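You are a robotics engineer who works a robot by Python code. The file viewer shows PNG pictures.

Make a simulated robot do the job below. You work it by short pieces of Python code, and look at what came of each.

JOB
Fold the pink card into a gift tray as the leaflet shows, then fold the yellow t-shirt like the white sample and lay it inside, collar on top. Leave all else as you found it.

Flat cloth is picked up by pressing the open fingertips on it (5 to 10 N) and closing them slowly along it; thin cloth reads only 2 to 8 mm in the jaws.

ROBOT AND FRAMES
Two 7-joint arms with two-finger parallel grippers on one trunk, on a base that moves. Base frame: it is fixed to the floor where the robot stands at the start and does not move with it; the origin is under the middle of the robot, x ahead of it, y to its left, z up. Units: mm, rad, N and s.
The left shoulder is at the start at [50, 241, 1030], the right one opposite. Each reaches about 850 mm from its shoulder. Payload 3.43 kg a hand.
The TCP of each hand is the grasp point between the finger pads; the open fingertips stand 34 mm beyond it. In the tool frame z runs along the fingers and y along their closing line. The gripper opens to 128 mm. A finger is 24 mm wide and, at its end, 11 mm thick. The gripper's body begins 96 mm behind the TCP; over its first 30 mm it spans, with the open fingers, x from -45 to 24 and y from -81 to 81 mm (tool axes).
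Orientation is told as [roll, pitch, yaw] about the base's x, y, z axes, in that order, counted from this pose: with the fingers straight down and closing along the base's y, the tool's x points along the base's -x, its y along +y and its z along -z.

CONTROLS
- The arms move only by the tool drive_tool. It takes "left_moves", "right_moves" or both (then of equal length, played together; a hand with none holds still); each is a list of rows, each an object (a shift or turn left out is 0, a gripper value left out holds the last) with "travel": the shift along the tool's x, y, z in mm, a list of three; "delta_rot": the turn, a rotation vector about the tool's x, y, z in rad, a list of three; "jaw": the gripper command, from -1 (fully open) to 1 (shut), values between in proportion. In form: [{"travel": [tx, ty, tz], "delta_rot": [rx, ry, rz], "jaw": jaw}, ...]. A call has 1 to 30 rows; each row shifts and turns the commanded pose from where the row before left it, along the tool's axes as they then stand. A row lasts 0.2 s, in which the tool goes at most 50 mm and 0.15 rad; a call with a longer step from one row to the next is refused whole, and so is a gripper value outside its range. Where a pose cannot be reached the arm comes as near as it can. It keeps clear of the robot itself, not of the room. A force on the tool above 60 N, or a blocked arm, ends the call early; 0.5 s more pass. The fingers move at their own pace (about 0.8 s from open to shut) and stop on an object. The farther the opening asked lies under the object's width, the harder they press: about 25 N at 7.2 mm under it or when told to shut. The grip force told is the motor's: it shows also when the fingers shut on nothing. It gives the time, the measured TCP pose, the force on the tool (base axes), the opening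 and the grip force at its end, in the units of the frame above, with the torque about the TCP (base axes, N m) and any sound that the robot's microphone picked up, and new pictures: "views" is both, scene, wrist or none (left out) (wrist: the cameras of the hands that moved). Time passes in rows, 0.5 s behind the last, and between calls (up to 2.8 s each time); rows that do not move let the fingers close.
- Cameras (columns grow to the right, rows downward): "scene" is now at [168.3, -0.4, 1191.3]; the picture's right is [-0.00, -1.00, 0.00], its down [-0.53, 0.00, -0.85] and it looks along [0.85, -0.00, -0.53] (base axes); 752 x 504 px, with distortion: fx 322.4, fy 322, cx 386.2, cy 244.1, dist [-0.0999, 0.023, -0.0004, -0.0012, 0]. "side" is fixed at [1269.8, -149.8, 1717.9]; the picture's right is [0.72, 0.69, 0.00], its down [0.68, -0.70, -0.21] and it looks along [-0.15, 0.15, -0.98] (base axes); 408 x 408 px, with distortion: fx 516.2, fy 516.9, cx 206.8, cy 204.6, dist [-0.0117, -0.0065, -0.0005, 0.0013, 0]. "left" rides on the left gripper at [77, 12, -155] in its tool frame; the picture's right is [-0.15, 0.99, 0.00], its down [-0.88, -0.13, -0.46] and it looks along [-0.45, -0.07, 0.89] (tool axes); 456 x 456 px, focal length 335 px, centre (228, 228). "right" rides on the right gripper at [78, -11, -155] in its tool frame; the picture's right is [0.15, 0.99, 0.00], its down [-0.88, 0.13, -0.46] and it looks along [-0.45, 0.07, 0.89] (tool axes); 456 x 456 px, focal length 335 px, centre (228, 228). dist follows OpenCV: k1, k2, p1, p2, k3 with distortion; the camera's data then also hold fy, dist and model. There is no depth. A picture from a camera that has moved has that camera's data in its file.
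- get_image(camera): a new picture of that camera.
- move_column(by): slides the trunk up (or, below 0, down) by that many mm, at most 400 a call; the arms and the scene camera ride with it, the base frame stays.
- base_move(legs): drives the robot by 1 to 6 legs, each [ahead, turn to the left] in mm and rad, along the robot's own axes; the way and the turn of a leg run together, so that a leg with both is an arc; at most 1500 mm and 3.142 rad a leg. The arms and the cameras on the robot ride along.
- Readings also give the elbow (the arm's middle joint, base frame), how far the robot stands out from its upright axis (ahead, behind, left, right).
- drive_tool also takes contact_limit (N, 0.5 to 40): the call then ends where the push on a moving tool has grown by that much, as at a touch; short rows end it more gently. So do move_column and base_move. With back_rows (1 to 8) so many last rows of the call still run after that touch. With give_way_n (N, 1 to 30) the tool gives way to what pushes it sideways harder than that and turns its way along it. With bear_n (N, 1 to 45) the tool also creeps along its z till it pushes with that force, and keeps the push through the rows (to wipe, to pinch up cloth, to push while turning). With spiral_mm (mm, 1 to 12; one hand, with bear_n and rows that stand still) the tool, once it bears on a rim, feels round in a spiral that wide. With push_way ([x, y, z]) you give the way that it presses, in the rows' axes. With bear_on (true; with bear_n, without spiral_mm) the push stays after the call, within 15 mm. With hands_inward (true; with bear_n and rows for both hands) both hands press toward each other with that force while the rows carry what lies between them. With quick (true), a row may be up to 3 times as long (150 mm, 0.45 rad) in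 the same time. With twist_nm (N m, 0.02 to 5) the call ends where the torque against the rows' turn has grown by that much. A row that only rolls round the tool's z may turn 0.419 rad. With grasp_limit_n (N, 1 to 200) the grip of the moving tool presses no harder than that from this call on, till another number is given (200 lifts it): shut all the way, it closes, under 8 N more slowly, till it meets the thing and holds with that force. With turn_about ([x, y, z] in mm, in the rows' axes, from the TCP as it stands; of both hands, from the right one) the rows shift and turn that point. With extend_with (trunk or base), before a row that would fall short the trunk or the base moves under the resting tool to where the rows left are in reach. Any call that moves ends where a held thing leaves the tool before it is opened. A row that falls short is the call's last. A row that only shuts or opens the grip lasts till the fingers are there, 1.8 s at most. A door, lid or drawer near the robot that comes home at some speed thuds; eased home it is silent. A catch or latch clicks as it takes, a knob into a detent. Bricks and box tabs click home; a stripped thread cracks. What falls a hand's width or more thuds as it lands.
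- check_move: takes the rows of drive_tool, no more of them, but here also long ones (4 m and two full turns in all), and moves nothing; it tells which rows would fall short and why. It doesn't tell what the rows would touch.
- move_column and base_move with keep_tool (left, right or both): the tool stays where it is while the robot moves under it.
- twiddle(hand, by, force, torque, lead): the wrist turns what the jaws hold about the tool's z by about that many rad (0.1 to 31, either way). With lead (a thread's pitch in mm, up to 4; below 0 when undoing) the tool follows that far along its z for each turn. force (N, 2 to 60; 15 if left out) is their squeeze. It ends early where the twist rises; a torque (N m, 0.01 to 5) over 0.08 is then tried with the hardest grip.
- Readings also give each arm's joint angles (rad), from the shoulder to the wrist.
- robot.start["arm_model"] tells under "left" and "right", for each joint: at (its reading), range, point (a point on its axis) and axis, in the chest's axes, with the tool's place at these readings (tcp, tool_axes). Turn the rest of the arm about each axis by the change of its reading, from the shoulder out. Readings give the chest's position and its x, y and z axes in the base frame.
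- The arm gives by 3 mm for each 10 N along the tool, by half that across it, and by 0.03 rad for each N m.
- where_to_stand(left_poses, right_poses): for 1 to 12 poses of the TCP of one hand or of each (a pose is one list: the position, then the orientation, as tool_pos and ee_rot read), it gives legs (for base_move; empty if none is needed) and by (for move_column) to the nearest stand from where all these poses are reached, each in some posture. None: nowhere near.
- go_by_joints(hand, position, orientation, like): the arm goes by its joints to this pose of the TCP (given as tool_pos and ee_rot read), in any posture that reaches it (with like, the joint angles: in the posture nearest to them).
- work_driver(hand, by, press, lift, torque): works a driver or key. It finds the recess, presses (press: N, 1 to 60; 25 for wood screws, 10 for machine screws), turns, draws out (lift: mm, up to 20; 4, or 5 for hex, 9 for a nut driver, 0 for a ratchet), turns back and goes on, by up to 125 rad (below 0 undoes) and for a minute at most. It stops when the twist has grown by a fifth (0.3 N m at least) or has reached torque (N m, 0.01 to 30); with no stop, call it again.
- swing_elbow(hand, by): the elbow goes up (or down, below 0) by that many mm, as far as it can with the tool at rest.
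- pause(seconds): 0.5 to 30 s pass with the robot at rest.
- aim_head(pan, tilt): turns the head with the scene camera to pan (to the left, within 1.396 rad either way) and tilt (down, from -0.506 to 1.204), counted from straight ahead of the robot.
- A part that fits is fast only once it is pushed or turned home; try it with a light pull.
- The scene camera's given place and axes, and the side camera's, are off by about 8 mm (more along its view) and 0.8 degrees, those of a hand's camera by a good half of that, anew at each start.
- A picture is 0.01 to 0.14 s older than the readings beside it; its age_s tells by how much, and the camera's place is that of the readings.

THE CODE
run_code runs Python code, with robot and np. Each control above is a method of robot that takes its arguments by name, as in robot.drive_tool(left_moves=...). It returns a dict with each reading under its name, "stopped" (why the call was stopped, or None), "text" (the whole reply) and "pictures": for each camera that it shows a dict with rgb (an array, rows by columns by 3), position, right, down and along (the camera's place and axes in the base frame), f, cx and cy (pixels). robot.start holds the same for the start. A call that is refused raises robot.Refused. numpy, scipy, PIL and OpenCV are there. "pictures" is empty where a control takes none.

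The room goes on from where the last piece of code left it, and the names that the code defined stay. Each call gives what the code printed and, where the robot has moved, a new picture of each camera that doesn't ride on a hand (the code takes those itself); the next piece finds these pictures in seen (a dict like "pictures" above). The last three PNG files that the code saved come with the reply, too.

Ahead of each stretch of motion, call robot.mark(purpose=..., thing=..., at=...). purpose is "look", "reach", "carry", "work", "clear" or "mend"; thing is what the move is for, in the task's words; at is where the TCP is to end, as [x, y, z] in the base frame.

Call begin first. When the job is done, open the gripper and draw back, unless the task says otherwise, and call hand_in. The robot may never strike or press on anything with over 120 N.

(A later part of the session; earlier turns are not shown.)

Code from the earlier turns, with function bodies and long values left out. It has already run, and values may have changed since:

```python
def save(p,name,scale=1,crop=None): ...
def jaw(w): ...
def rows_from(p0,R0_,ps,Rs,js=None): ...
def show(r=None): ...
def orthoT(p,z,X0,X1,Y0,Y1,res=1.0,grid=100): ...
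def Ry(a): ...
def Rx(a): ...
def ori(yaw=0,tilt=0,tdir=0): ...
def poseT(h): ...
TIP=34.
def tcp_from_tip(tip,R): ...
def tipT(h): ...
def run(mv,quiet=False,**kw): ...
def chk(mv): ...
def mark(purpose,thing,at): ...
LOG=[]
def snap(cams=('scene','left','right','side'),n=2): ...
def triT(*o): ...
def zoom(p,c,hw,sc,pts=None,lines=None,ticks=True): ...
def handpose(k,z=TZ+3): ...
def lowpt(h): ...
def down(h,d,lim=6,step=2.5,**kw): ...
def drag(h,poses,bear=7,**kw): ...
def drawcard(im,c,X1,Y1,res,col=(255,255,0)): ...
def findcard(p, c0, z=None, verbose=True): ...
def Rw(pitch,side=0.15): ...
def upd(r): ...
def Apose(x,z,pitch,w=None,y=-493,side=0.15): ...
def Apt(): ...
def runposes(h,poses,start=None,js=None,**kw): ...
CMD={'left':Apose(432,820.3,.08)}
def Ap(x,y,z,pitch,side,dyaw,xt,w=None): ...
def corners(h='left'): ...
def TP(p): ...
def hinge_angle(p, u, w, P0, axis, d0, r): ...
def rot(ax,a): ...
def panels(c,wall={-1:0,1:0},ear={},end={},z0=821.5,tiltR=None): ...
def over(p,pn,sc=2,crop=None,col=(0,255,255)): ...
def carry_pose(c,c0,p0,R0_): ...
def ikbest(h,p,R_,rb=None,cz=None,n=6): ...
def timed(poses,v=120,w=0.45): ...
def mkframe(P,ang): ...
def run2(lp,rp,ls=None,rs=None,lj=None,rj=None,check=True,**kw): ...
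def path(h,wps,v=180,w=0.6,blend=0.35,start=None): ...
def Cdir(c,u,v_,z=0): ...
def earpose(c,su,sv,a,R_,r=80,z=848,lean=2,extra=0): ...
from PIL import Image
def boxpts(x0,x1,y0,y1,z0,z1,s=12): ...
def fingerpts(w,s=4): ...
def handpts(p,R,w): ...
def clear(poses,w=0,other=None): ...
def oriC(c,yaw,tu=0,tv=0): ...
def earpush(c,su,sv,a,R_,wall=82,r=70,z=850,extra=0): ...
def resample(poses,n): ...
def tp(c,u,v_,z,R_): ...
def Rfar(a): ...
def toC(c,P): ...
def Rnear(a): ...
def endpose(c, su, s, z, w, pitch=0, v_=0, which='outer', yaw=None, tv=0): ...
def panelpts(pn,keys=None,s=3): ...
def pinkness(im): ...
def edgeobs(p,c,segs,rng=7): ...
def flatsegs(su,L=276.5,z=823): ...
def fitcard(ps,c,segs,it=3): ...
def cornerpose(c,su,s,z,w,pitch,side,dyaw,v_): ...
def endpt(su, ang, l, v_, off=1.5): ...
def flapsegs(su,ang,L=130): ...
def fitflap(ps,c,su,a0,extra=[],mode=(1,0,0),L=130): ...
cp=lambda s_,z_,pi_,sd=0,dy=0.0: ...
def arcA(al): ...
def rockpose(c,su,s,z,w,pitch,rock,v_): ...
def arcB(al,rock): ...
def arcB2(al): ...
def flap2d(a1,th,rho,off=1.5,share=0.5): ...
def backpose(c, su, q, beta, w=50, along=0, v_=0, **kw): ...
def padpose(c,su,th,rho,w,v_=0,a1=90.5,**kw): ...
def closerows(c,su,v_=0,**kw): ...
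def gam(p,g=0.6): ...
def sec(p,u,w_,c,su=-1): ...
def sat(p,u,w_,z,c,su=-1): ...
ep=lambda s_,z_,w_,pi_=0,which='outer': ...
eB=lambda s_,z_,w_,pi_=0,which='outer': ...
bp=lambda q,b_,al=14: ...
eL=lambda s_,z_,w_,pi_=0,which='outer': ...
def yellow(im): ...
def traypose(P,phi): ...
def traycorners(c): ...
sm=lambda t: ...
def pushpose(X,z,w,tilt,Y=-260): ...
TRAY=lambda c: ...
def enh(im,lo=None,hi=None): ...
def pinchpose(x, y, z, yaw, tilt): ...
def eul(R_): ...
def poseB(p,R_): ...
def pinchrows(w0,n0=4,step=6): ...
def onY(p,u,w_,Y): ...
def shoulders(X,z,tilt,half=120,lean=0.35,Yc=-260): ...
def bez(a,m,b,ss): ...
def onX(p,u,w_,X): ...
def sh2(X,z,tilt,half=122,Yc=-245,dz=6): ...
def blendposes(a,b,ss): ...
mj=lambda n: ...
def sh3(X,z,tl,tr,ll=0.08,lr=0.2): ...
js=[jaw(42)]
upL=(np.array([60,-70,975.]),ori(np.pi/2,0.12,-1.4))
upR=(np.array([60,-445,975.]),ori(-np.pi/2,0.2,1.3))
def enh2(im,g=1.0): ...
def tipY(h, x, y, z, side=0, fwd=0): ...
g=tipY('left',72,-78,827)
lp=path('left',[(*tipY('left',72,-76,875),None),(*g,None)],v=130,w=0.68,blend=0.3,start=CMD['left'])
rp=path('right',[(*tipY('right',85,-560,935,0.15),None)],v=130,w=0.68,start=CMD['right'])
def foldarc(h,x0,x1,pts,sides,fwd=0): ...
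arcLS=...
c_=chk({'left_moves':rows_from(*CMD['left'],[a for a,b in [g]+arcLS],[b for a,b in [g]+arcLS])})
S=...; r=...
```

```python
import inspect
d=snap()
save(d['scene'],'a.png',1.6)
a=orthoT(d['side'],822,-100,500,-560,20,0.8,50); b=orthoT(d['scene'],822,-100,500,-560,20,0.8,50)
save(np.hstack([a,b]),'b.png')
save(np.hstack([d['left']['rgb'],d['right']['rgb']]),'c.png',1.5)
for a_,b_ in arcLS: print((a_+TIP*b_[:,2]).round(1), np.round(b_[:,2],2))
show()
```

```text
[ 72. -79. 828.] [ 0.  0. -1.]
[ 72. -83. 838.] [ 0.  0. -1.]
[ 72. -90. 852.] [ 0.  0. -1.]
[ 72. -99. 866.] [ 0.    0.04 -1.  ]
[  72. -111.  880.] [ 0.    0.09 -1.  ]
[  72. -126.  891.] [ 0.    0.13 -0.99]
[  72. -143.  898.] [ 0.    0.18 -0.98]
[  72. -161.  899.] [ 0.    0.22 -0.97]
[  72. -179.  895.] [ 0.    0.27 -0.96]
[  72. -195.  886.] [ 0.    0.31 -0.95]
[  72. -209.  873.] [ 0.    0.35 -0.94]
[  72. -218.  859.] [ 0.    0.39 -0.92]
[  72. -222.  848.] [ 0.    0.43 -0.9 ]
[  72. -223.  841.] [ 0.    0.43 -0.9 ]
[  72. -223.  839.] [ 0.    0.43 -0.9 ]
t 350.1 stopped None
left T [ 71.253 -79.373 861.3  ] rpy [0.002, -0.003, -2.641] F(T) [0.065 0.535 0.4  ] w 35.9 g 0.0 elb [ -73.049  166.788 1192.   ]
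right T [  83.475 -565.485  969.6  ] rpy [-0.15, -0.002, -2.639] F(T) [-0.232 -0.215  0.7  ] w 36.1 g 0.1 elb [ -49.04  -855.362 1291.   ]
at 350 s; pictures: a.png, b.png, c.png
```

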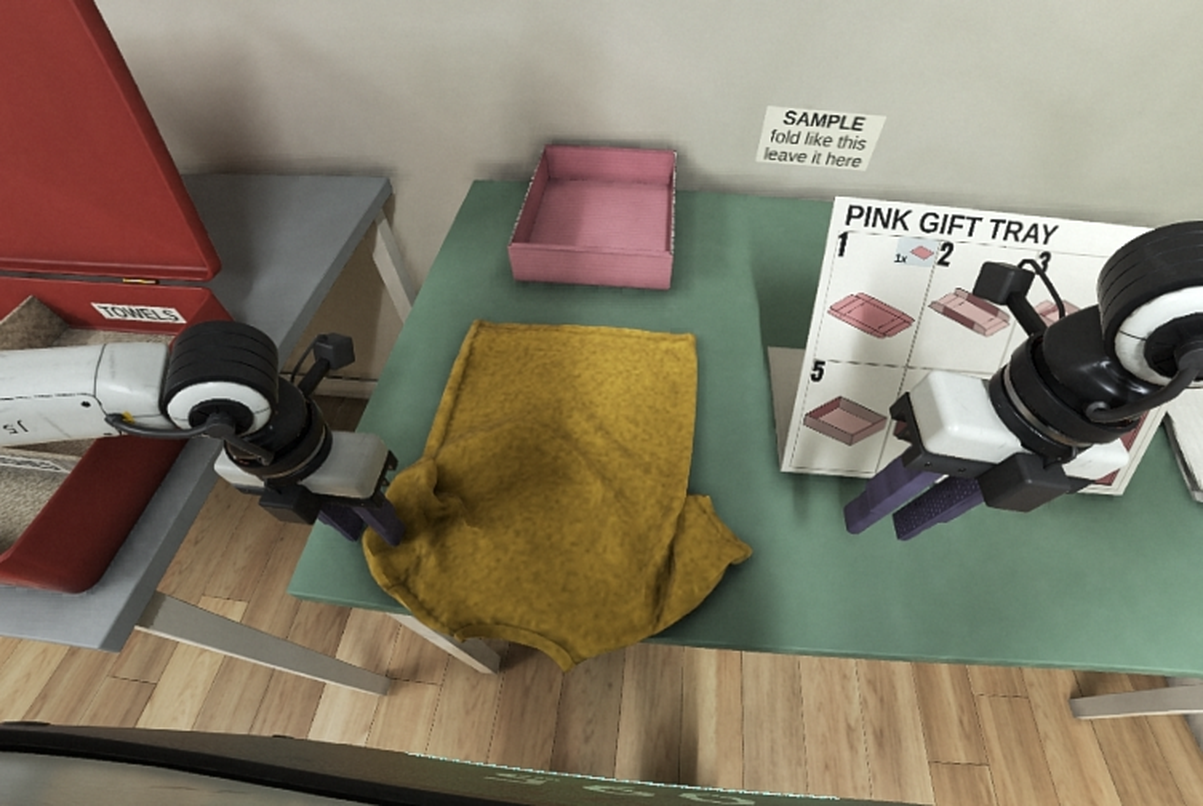

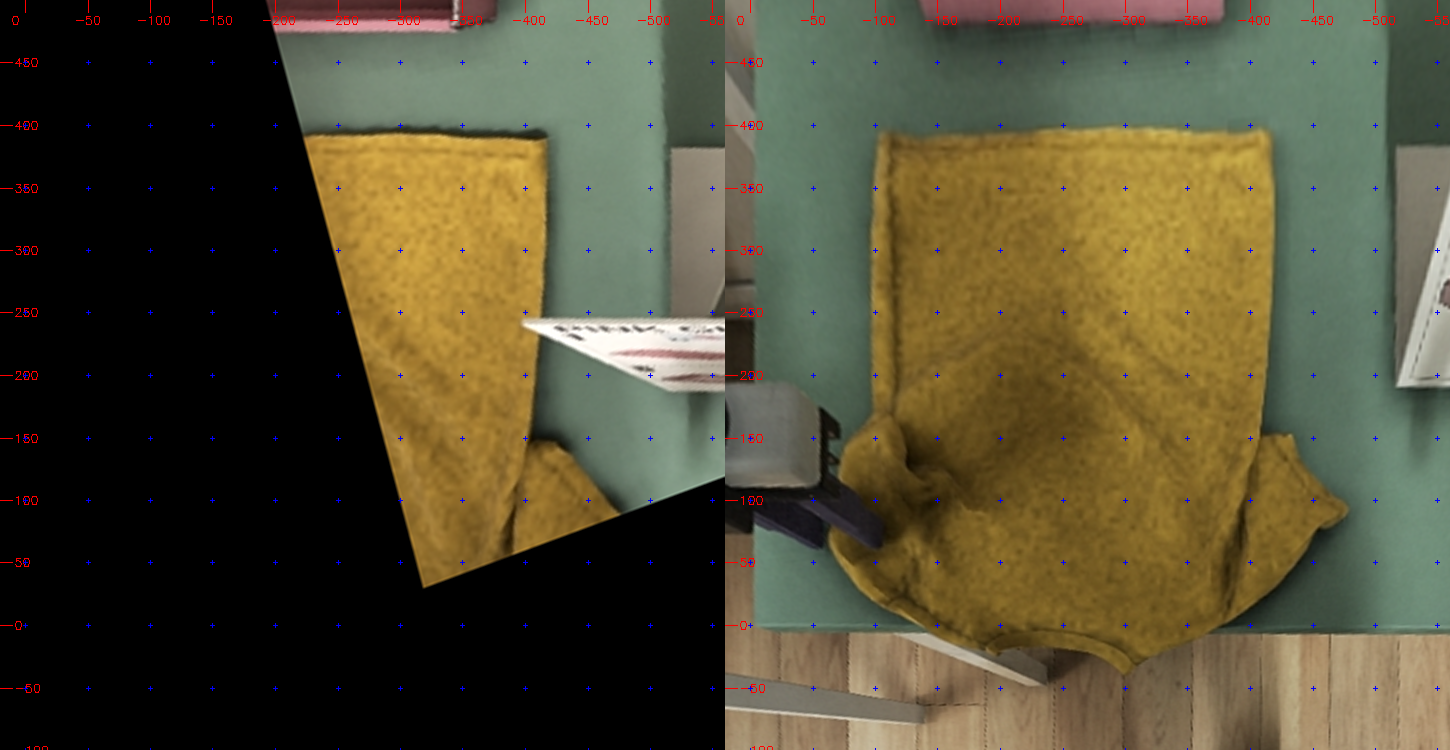

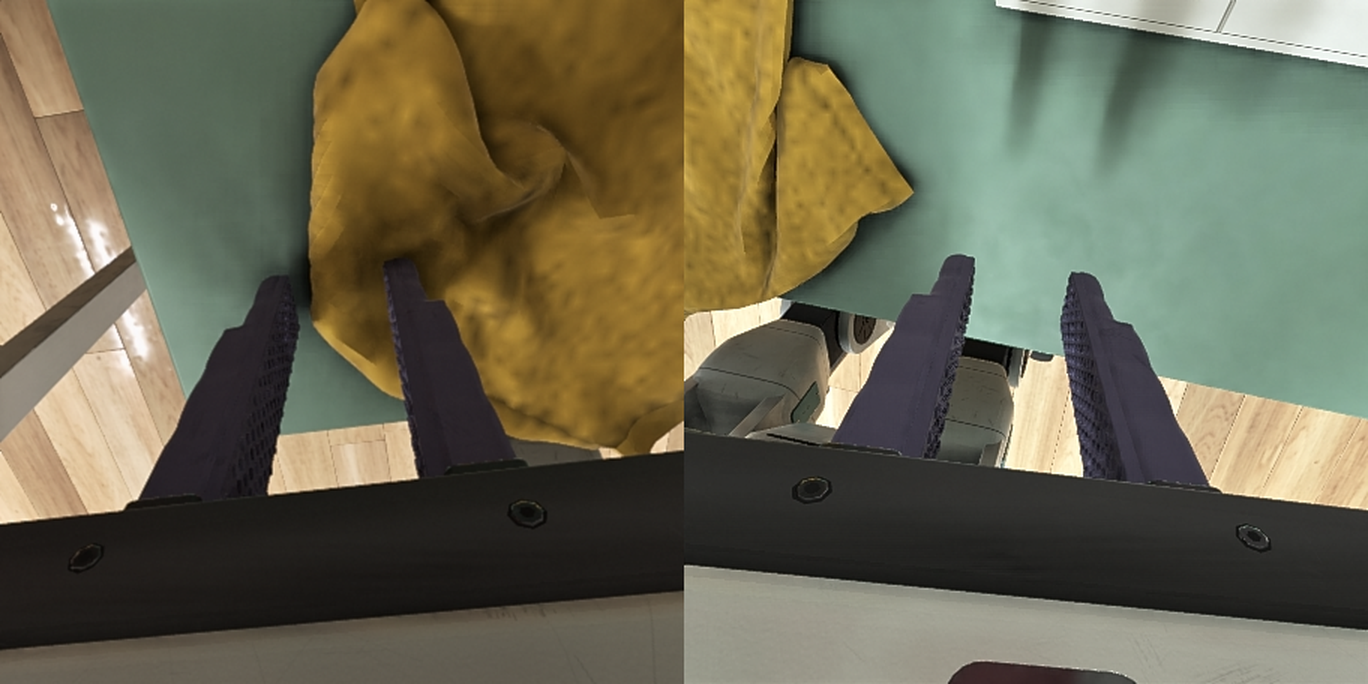

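```python
mark('reach','yellow t-shirt, left sleeve',[72,-78,854])
r=run({'left_moves':pinchrows(36)},bear_n=7)
d=snap(('scene','left'))
save(d['left'],'a.png',1.5)
print(tipT('left'))
```

```text
t 353.4 stopped None
left T [ 71.698 -80.643 857.8  ] rpy [0.007, 0.007, -2.639] F(T) [-0.246  0.591  8.3  ] w 4.0 g 25.4 elb [ -73.049  166.788 1190.   ]
right T [  83.243 -565.7    969.7  ] rpy [-0.15, -0.002, -2.639] F(T) [-0.368 -0.255  0.8  ] w 36.1 g 0.0 elb [ -49.04  -855.362 1291.   ]
left_mean force [-0.07, 0.77, 6.2]
right_mean force [-0.14, -0.33, 0.74]
[ 71.937 -80.88  823.802]
at 353 s; pictures: scene, side, a.png
```

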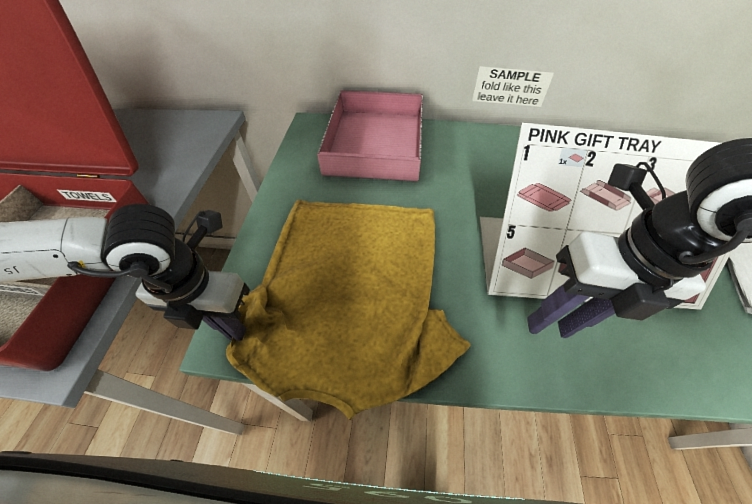

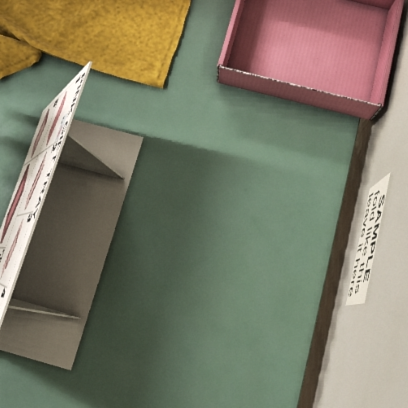

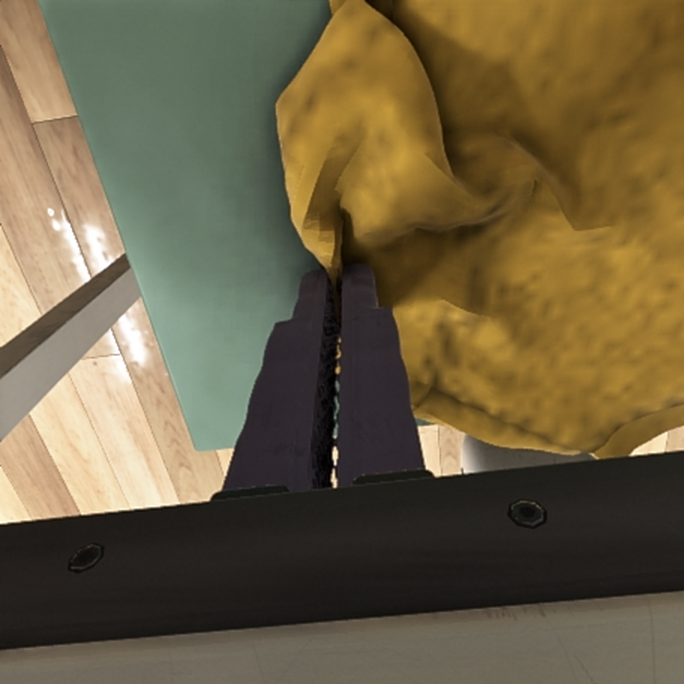

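```python
def setcmd(h):
    p,R=poseT(h);CMD[h]=(p-np.array([0,0,2.5]),R)
setcmd('left')
mark('work','yellow t-shirt, left sleeve',arcLS[-1][0])
r=runposes('left',arcLS,start=CMD['left']);CMD['left']=arcLS[-1]
d=snap(('scene','left'))
save(d['left'],'a.png',1.5)
save(orthoT(d['scene'],824,-100,500,-560,20,0.7,50),'b.png')
print(tipT('left'))
```

```text
t 356.7 stopped None
left T [  72.135 -236.622  869.3  ] rpy [-0.454, -0.009, -2.639] F(T) [ 0.631  0.111 -1.2  ] w 3.7 g 25.0 elb [  97.215  -55.282 1176.   ]
right T [  83.475 -565.485  969.6  ] rpy [-0.15, -0.002, -2.639] F(T) [-0.031  0.359  1.2  ] w 36.1 g 0.1 elb [ -48.163 -855.843 1291.   ]
[  71.836 -221.711  838.745]
at 359 s; pictures: scene, side, a.png, b.png
```

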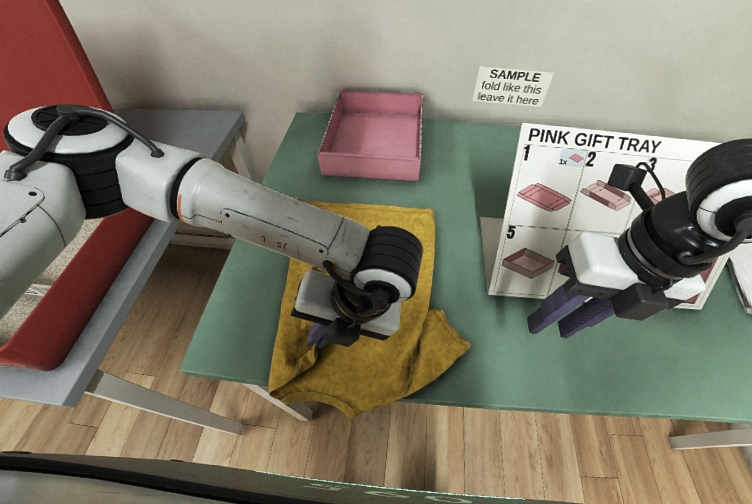

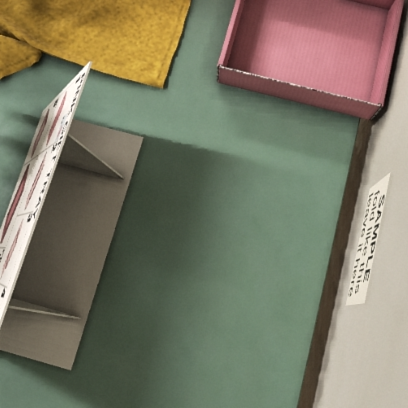

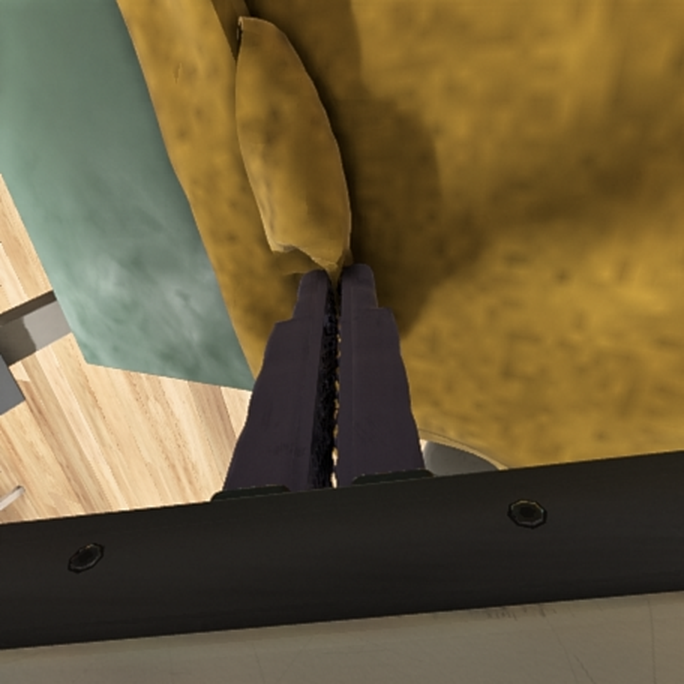

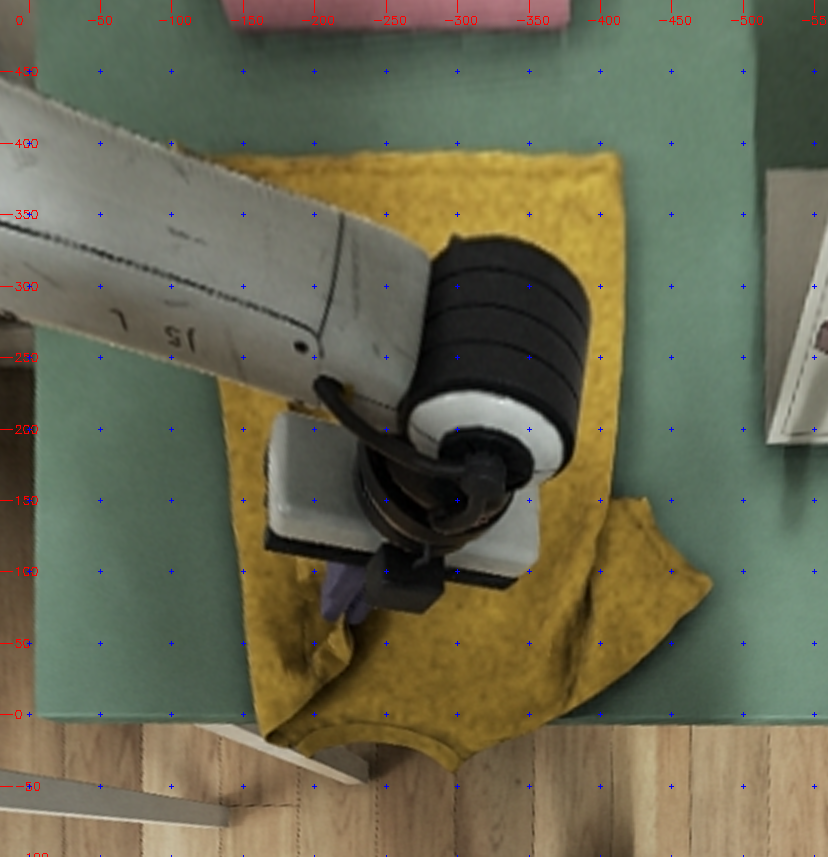

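```python
rel=[tipY('left',72,y,z,0.45) for y,z in [(-227,838),(-231,838),(-234,838.5),(-240,840),(-248,842),(-257,845),(-265,852)]]
relj=[None,None,jaw(16),jaw(26),jaw(36),None,None]
for fw in (0,0.08,0.15):
    above=tipY('left',376,-114,868,0,fw)
    pp=path('left',[(*tipY('left',90,-268,890,0.38),None),(*tipY('left',300,-140,905,0.08,fw*0.8),None),(*above,None)],v=200,w=0.7,start=rel[-1])
    poses=rel+pp+[tipY('left',376,-114,z,0,fw) for z in (850,835,824)]
    mv={'left_moves':rows_from(*CMD['left'],[a for a,b in poses],[b for a,b in poses])}
    print(fw);chk(mv)
print(clear(poses,36,other=(*poseT('right'),36)).min(0))
```

```text
0
21 rows: every row is in reach
0.08
21 rows: every row is in reach
0.15
21 rows: every row is in reach
[174. 237.  42.]
at 363 s; pictures: scene, side
```

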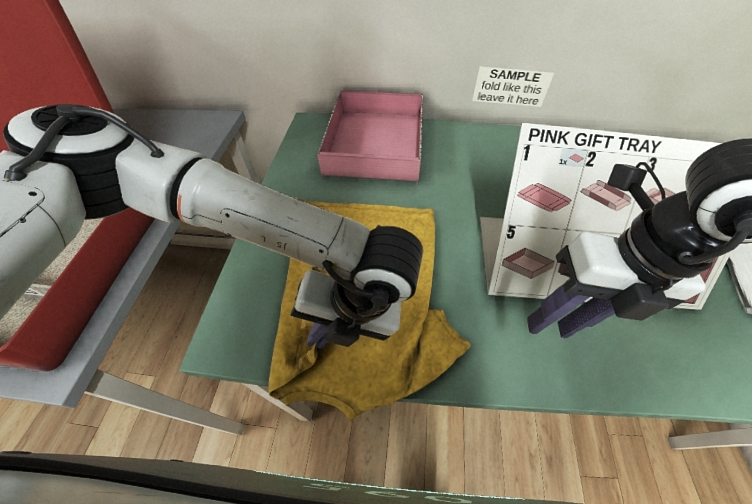

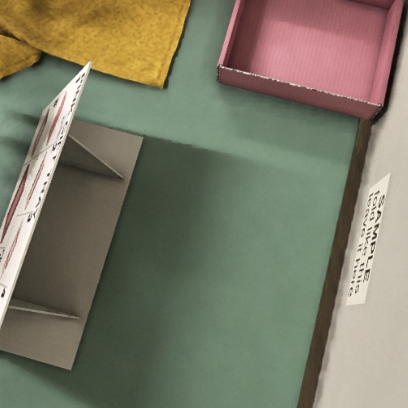

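```python
rel=[tipY('left',72,y,z,0.45) for y,z in [(-226,838),(-229,838),(-231,838),(-233,838.5),(-238,840),(-246,842),(-255,846),(-262,855)]]
relj=[None,jaw(18),jaw(28),jaw(36),None,None,None,None]
above=tipY('left',377,-114,862,0,0)
pp=path('left',[(*tipY('left',95,-262,892,0.36),None),(*tipY('left',300,-140,905,0.08,0),None),(*above,None)],v=200,w=0.7,start=rel[-1])
mark('reach','yellow t-shirt, left hem corner',above[0])
r=runposes('left',rel+pp,start=CMD['left'],js=relj+[None]*len(pp));CMD['left']=pp[-1]
d=snap(('scene','left'))
save(d['left'],'a.png',1.5)
save(orthoT(d['scene'],824,-100,500,-560,20,0.7,50),'b.png')
save(orthoT(d['left'],823,280,480,-240,-40,0.3,20),'c.png')
print(tipT('left'))
```

```text
t 368.2 stopped None
left T [ 376.866 -112.991  893.7  ] rpy [-0.003, -0.009, -2.646] F(T) [-0.487  0.152 -1.8  ] w 36.5 g 0.0 elb [  93.498  -35.004 1183.   ]
right T [  83.706 -565.269  969.4  ] rpy [-0.15, -0.002, -2.637] F(T) [-1.222 -0.357  0.4  ] w 36.1 g 0.0 elb [ -48.163 -855.843 1292.   ]
[ 376.56  -112.887  859.702]
at 368 s; pictures: scene, side, a.png, b.png, c.png
```

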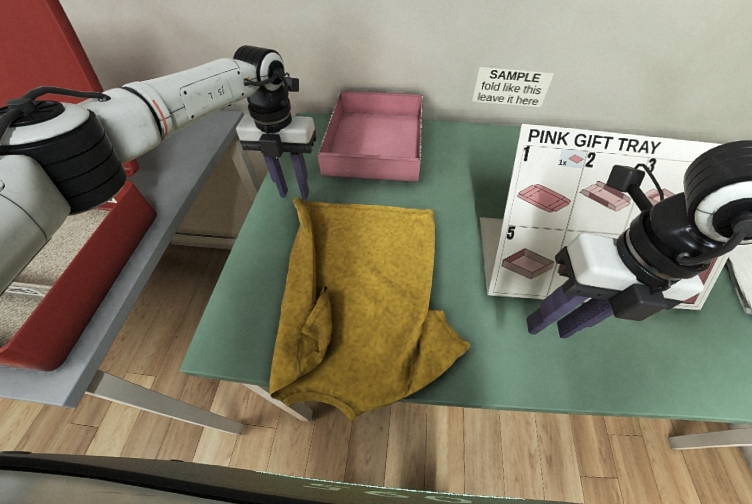

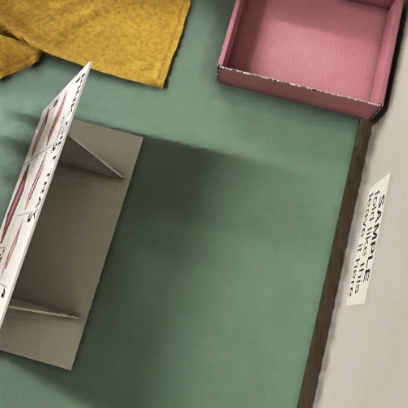

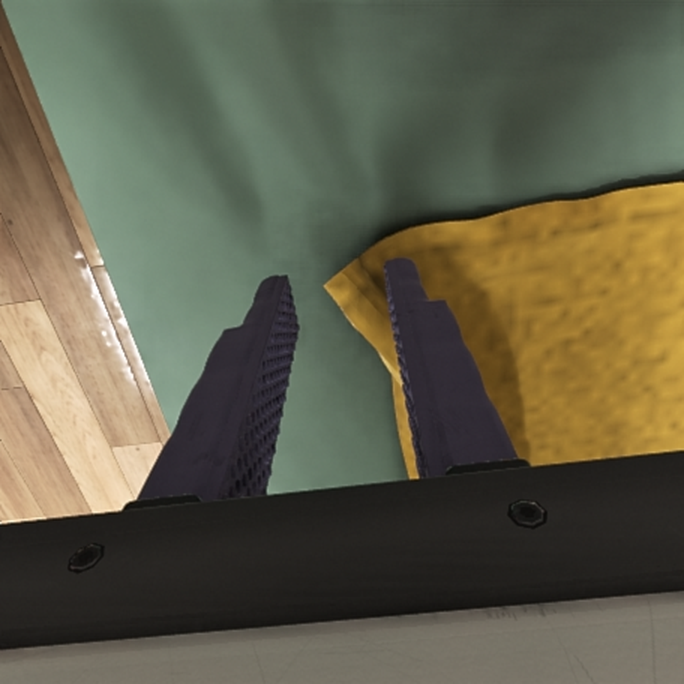

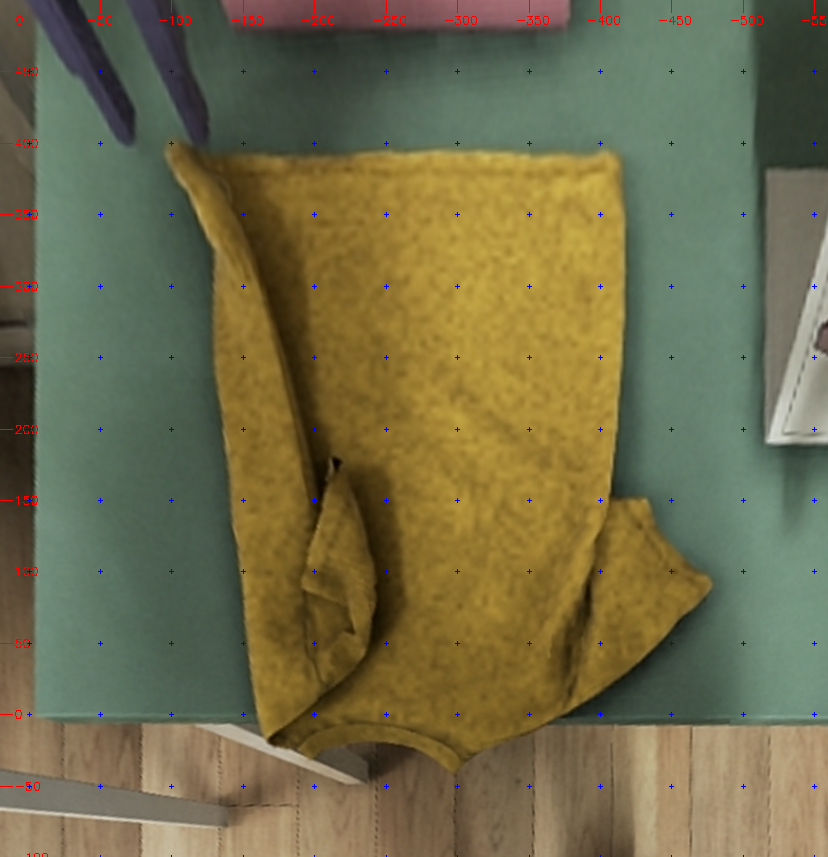

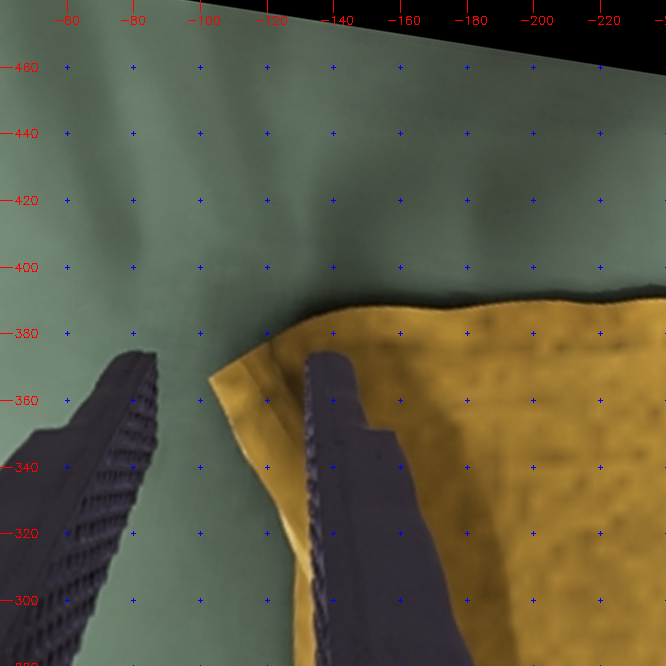

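```python
d=LOG[-1]
save(np.hstack([zoom(gam(d['scene']),(305,225),45,8),zoom(gam(d['left']),(245,215),60,6)]),'a.png')
print(triT((d['scene'],295.5,200.5),(d['left'],216.5,191.3)))
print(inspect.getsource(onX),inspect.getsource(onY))
```

```text
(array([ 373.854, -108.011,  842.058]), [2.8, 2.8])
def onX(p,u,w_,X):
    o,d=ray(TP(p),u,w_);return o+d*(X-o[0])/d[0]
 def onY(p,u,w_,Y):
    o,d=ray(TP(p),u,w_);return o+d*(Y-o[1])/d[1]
at 368 s; pictures: a.png
```

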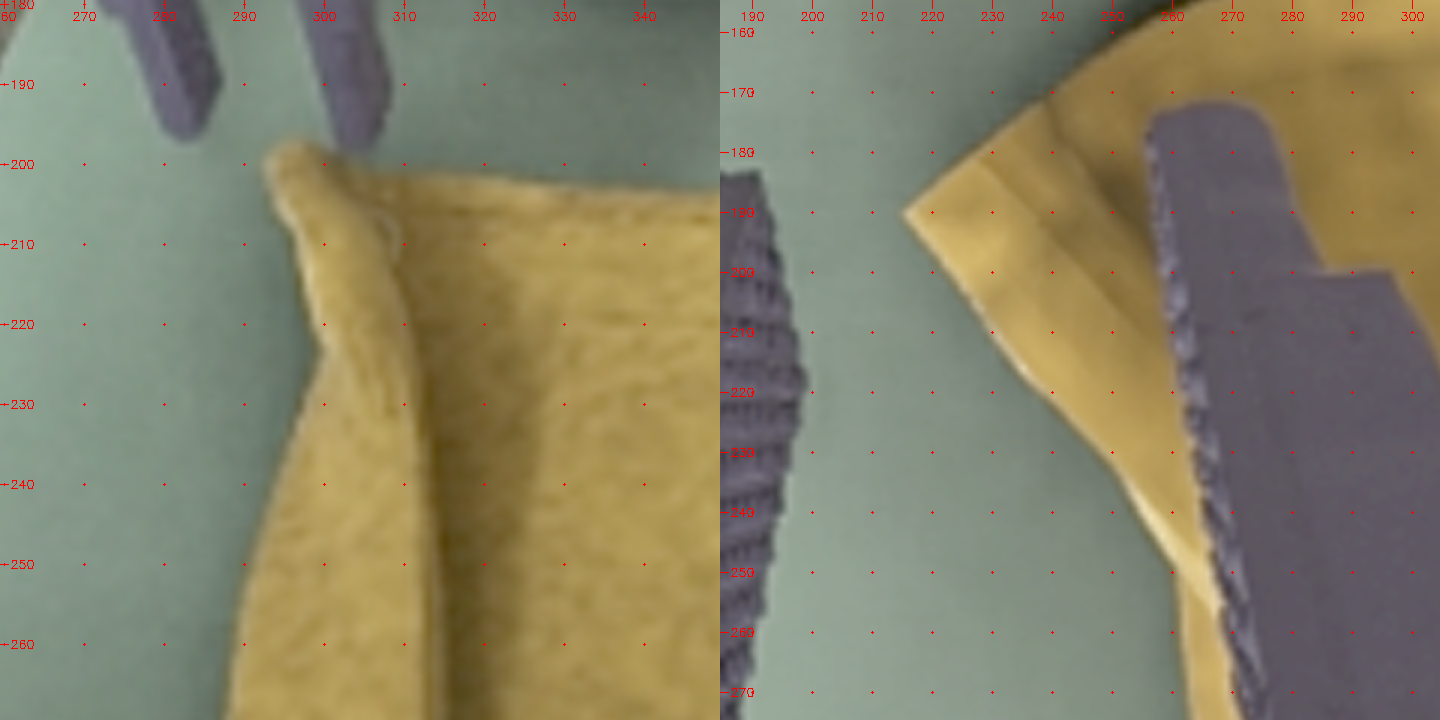

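```python
g=tipY('left',368,-118,828)
pp=timed(blendposes(CMD['left'],g,np.linspace(0,1,8)),v=70)
mark('reach','yellow t-shirt, left hem corner',g[0])
poses=pp+[g]*4
r=runposes('left',poses,start=CMD['left'],js=[None]*len(pp)+[jaw(24),jaw(12),1.0,None]);CMD['left']=g
d=snap(('scene','left'))
save(np.hstack([zoom(gam(d['scene']),(305,215),45,8),zoom(gam(d['left']),(228,200),90,4)]),'a.png')
print(tipT('left'))
```

```text
t 376.0 stopped None
left T [ 367.472 -117.652  860.   ] rpy [-0.005, -0.007, -2.646] F(T) [ 1.036 -1.023 -0.2  ] w 3.1 g 4.8 elb [  89.989  -33.083 1167.   ]
right T [  83.658 -565.357  969.4  ] rpy [-0.15, -0.002, -2.639] F(T) [-1.222 -0.357  0.3  ] w 36.1 g 0.0 elb [ -48.163 -855.843 1292.   ]
left_mean force [1.27, -0.44, -0.29]
right_mean force [-0.95, -0.9, 0.33]
[ 367.235 -117.481  826.001]
at 376 s; pictures: scene, side, a.png
```

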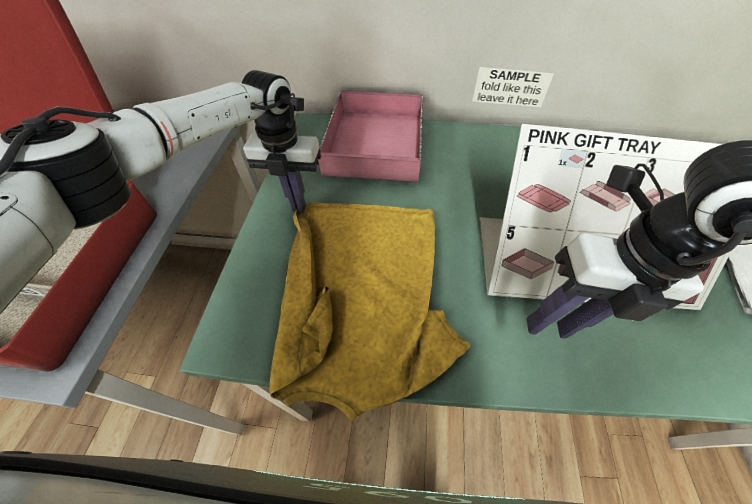

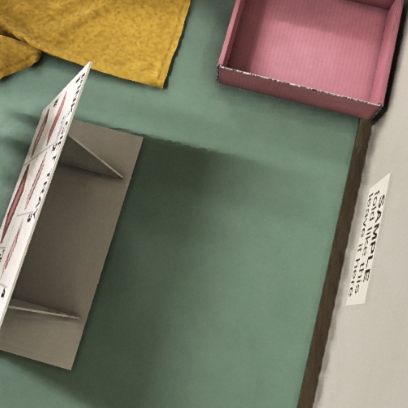

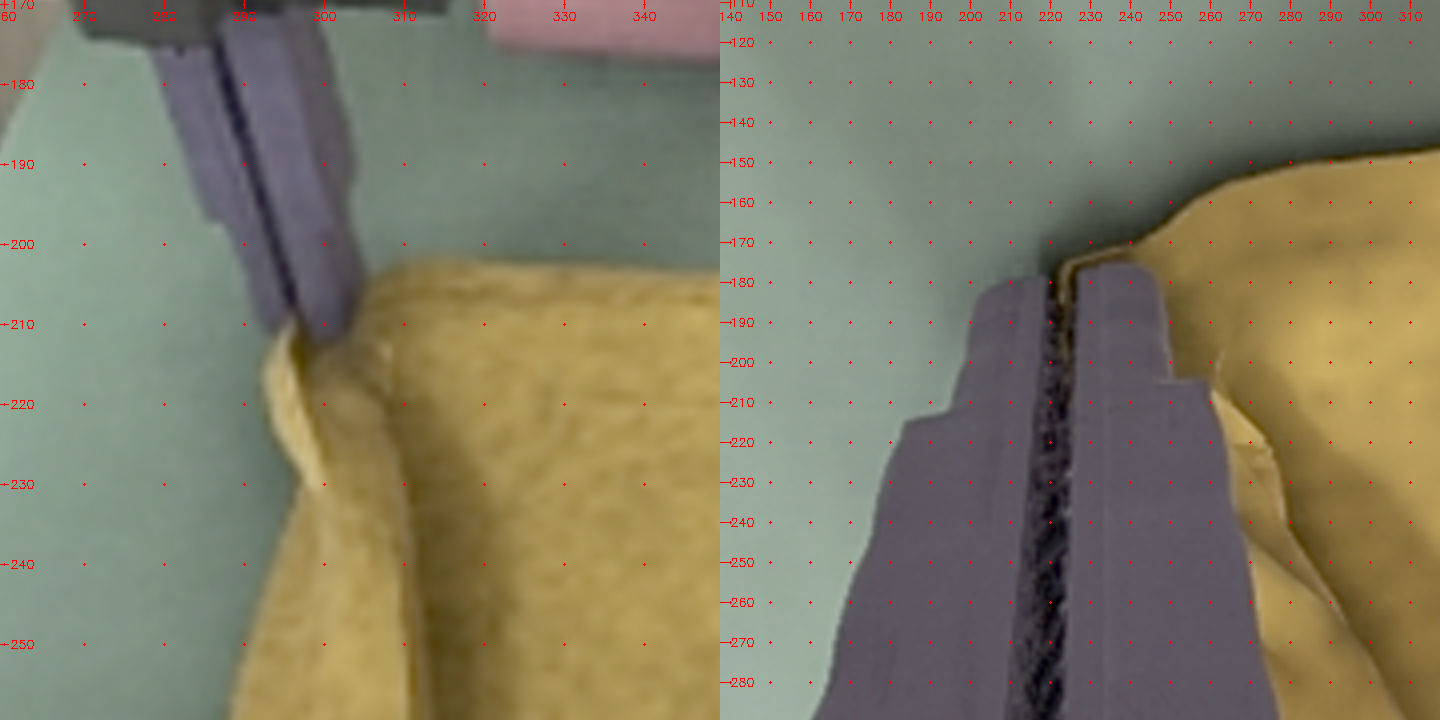

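```python
ptsLH=[(-119,831),(-123,840),(-131,850),(-143,858),(-157,862),(-172,860),(-185,853),(-194,845),(-199,839),(-201,837)]
arcLH=foldarc('left',368,381,ptsLH,np.r_[0,0,np.linspace(0.05,0.45,7),0.45])
mv={'left_moves':rows_from(*CMD['left'],[a for a,b in arcLH],[b for a,b in arcLH])}
c=chk(mv)
if 'every row' in c['text']:
    mark('work','yellow t-shirt, left side',arcLH[-1][0])
    r=run(mv);CMD['left']=arcLH[-1]
    d=snap(('scene','left'))
    save(d['left'],'a.png',1.5)
    save(orthoT(d['scene'],824,-100,500,-560,20,0.7,50),'b.png')
    print(tipT('left'))
```

```text
10 rows: left hand would fall short: row 7, 8, 9 (row 7: the arm is stretched; short by 6.0 mm and 0.017 rad; no clear posture reaches the last pose from here; it does with the base 100.0 mm ahead and 0.0 to the left; it does with the tool turned by [0.227, -0.419, -0.227] rad about the base axes; with extend_with the robot looks for a place from which the rows are in reach)
at 376 s; pictures: scene, side
```

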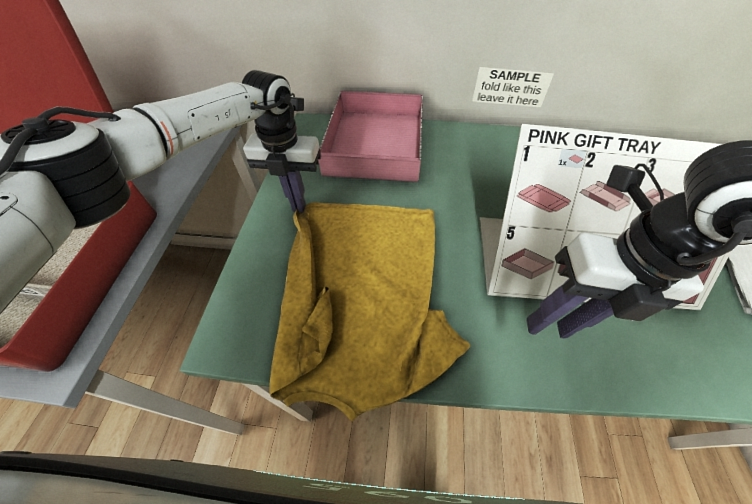

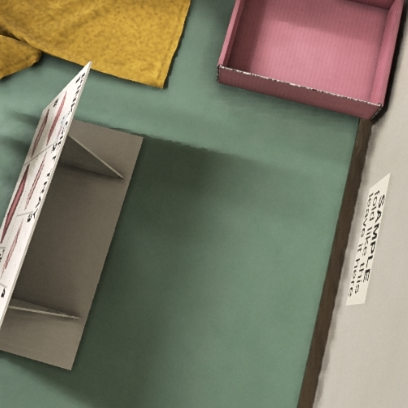

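```python
def arcF(h,xs,pts,sides,fwds): return [tipY(h,x,y,z,s,f) for x,(y,z),s,f in zip(xs,pts,sides,fwds)]
for sd,fw in ((0.4,0.12),(0.4,0.18),(0.4,0.25),(0.3,0.12)):
    n=len(ptsLH)
    A=arcF('left',np.linspace(368,380,n),ptsLH,np.r_[0,0,np.linspace(0.05,sd,7),sd],np.r_[0,np.linspace(0.02,fw,7),fw,fw])
    B=[tipY('left',380,y,z,sd,fw) for y,z in [(-210,837),(-225,841),(-235,852)]]
    print(sd,fw);chk({'left_moves':rows_from(*CMD['left'],[a for a,b in A+B],[b for a,b in A+B])})
```

```text
0.4 0.12
13 rows: every row is in reach
0.4 0.18
13 rows: every row is in reach
0.4 0.25
13 rows: every row is in reach
0.3 0.12
13 rows: every row is in reach
at 376 s; pictures: scene, side
```

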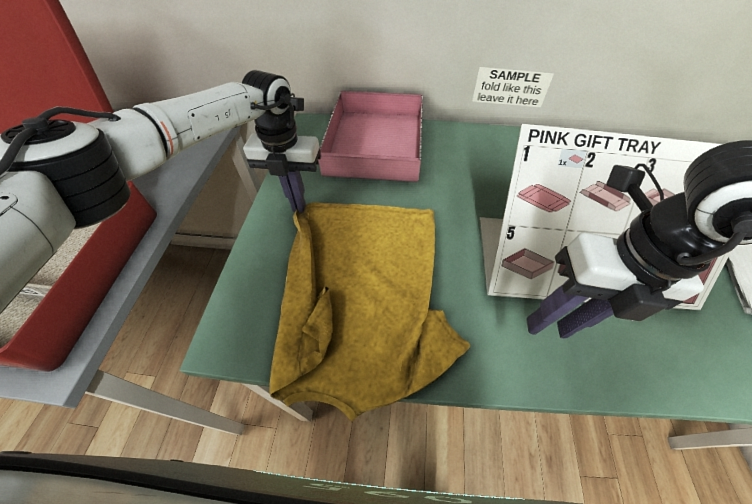

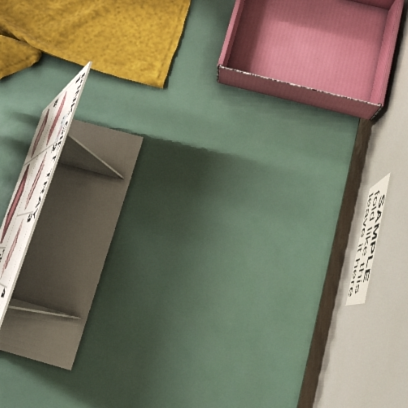

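```python
sd,fw=0.4,0.16
arcLH=arcF('left',np.linspace(368,380,10),ptsLH,np.r_[0,0,np.linspace(0.05,sd,7),sd],np.r_[0,np.linspace(0.02,fw,7),fw,fw])
print(clear(arcLH,0,other=(*poseT('right'),36)).min(0))
mark('work','yellow t-shirt, left side',arcLH[-1][0])
r=runposes('left',arcLH,start=CMD['left']);CMD['left']=arcLH[-1]
d=snap(('scene','left'))
save(d['left'],'a.png',1.5)
save(orthoT(d['scene'],824,-100,500,-560,20,0.7,50),'b.png')
print(tipT('left'))
```

```text
[147. 242. 214.]
t 378.3 stopped None
left T [ 374.202 -213.003  865.4  ] rpy [-0.408, 0.14, -2.702] F(T) [ 3.245 -1.777  0.1  ] w 3.1 g 5.1 elb [  98.741 -146.186 1168.   ]
right T [  83.619 -565.221  969.4  ] rpy [-0.15, -0.002, -2.637] F(T) [-1.222 -0.357  0.2  ] w 36.1 g 0.0 elb [ -48.163 -855.843 1292.   ]
[ 379.377 -199.805  834.496]
at 378 s; pictures: scene, side, a.png, b.png
```

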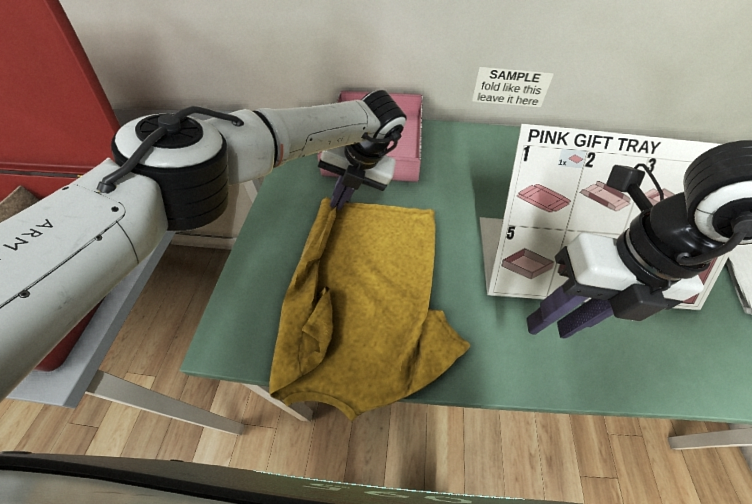

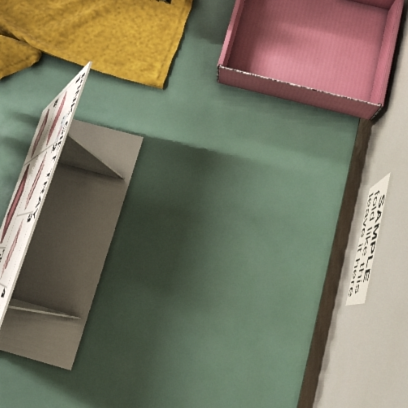

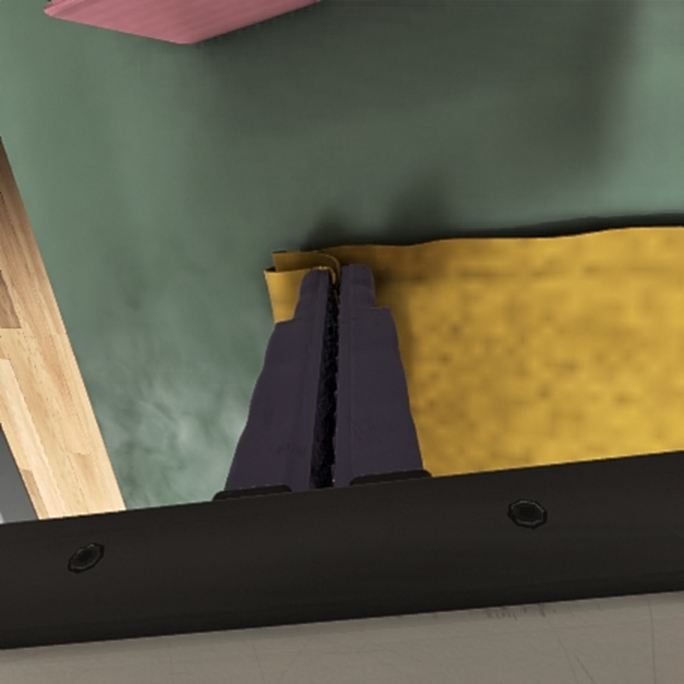

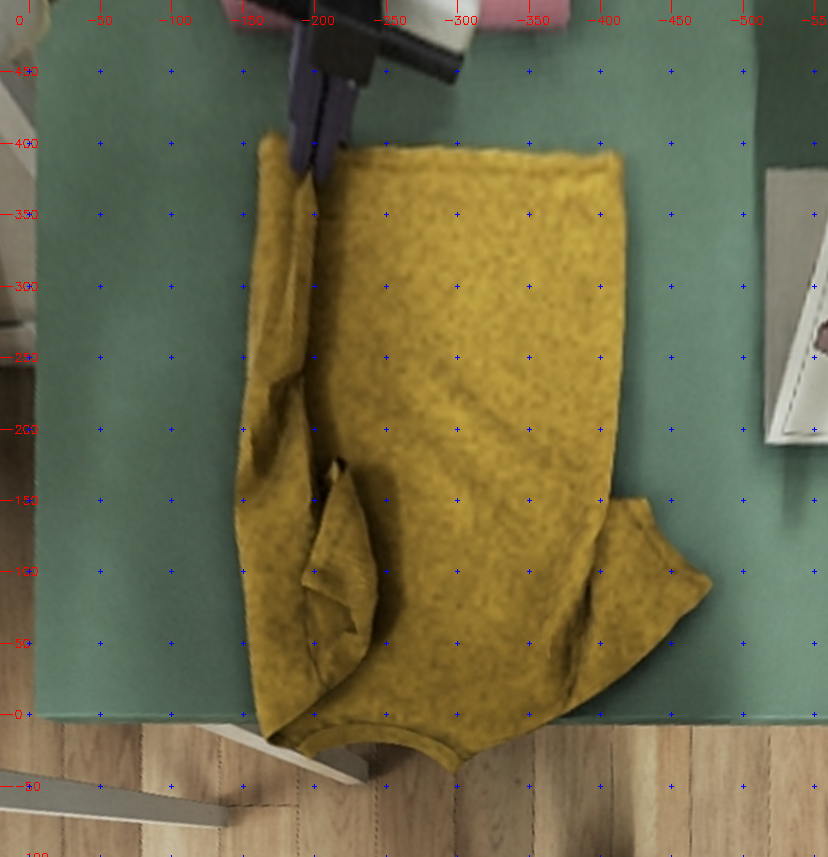

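```python
def arcpts(y0,y1,z0,z1,H,n):
    s=mj(n);th=np.pi*np.asarray(s)
    return [(y0+(y1-y0)*(1-np.cos(t))/2,z0+(z1-z0)*t/np.pi+H*np.sin(t)) for t in th]
print(np.round(mj(8),2))
def smooth(n,a=0.12,b=0.85): 
    s=np.clip((np.arange(1,n+1)/n-a)/(b-a),0,1);return s*s*(3-2*s)
g=tipY('right',90,-464,824)
for sd in (-0.45,-0.3,-0.15):
    pts=arcpts(-464,-207,824,852,90,16)
    A=arcF('right',[90]*16,pts,sd*smooth(16),[0]*16)+[tipY('right',90,-180,860,sd)]
    A=[g]+A
    print('right sleeve, right hand',sd);chk({'right_moves':rows_from(*CMD['right'],[a for a,b in A],[b for a,b in A])})
for sd,fw in ((-0.4,0.2),(-0.4,0.35),(-0.25,0.3)):
    g=[tipY('right',200,-430,930,0.05),tipY('right',378,-404,880,0,0.05),tipY('right',378,-404,824,0,0.05)]
    pts=arcpts(-404,-262,824,838,55,12)
    A=g+arcF('right',[378]*12,pts,sd*smooth(12),0.05+(fw-0.05)*smooth(12))+[tipY('right',378,-235,845,sd,fw)]
    print('right hem, right hand',sd,fw,clear(A,36).min(0));chk({'right_moves':rows_from(*CMD['right'],[a for a,b in A],[b for a,b in A])})
```

```text
[0.02 0.1  0.28 0.5  0.72 0.9  0.98 1.  ]
right sleeve, right hand -0.45
18 rows: right hand would fall short: row 10, 11, 12, 13, 14, 15, 16, 17, 18 (row 10: the arm would meet the other arm; short by 24.0 mm and 0.035 rad; no clear posture reaches the last pose from here; with extend_with the robot looks for a place from which the rows are in reach)
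right sleeve, right hand -0.3
18 rows: right hand would fall short: row 10, 11, 12, 13, 14, 15, 16, 17, 18 (row 10: the arm would meet the other arm; short by 9.0 mm and 0.0 rad; no clear posture reaches the last pose from here; it does with the tool turned by [0.454, 0.244, 0.0] rad about the base axes; with extend_with the robot looks for a place from which the rows are in reach)
right sleeve, right hand -0.15
18 rows: right hand would fall short: row 11, 12, 13, 14, 15, 16, 17, 18 (row 11: the arm would meet the other arm; short by 30.0 mm and 0.017 rad; no clear posture reaches the last pose from here; it does with the tool turned by [0.454, 0.244, 0.0] rad about the base axes; with extend_with the robot looks for a place from which the rows are in reach)
right hem, right hand -0.4 0.2 [ 29. 256. 999.]
16 rows: right hand would fall short: row 7, 8, 9, 10, 11, 12, 13, 14, 15, 16 (row 7: the arm would meet the robot's body; short by 9.0 mm and 0.017 rad; no clear posture reaches the last pose from here; with extend_with the robot looks for a place from which the rows are in reach)
right hem, right hand -0.4 0.35 [ 29. 269. 999.]
16 rows: right hand would fall short: row 7, 8, 9, 10, 11, 12, 13, 14, 15, 16 (row 7: the arm would meet the other arm; short by 9.0 mm and 0.035 rad; no clear posture reaches the last pose from here; with extend_with the robot looks for a place from which the rows are in reach)
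right hem, right hand -0.25 0.3 [ 29. 311. 999.]
16 rows: right hand would fall short: row 7, 8, 9, 10, 11, 12, 13, 14, 15, 16 (row 7: the arm would meet the other arm; short by 8.0 mm and 0.017 rad; no clear posture reaches the last pose from here; with extend_with the robot looks for a place from which the rows are in reach)
at 378 s; pictures: scene, side
```

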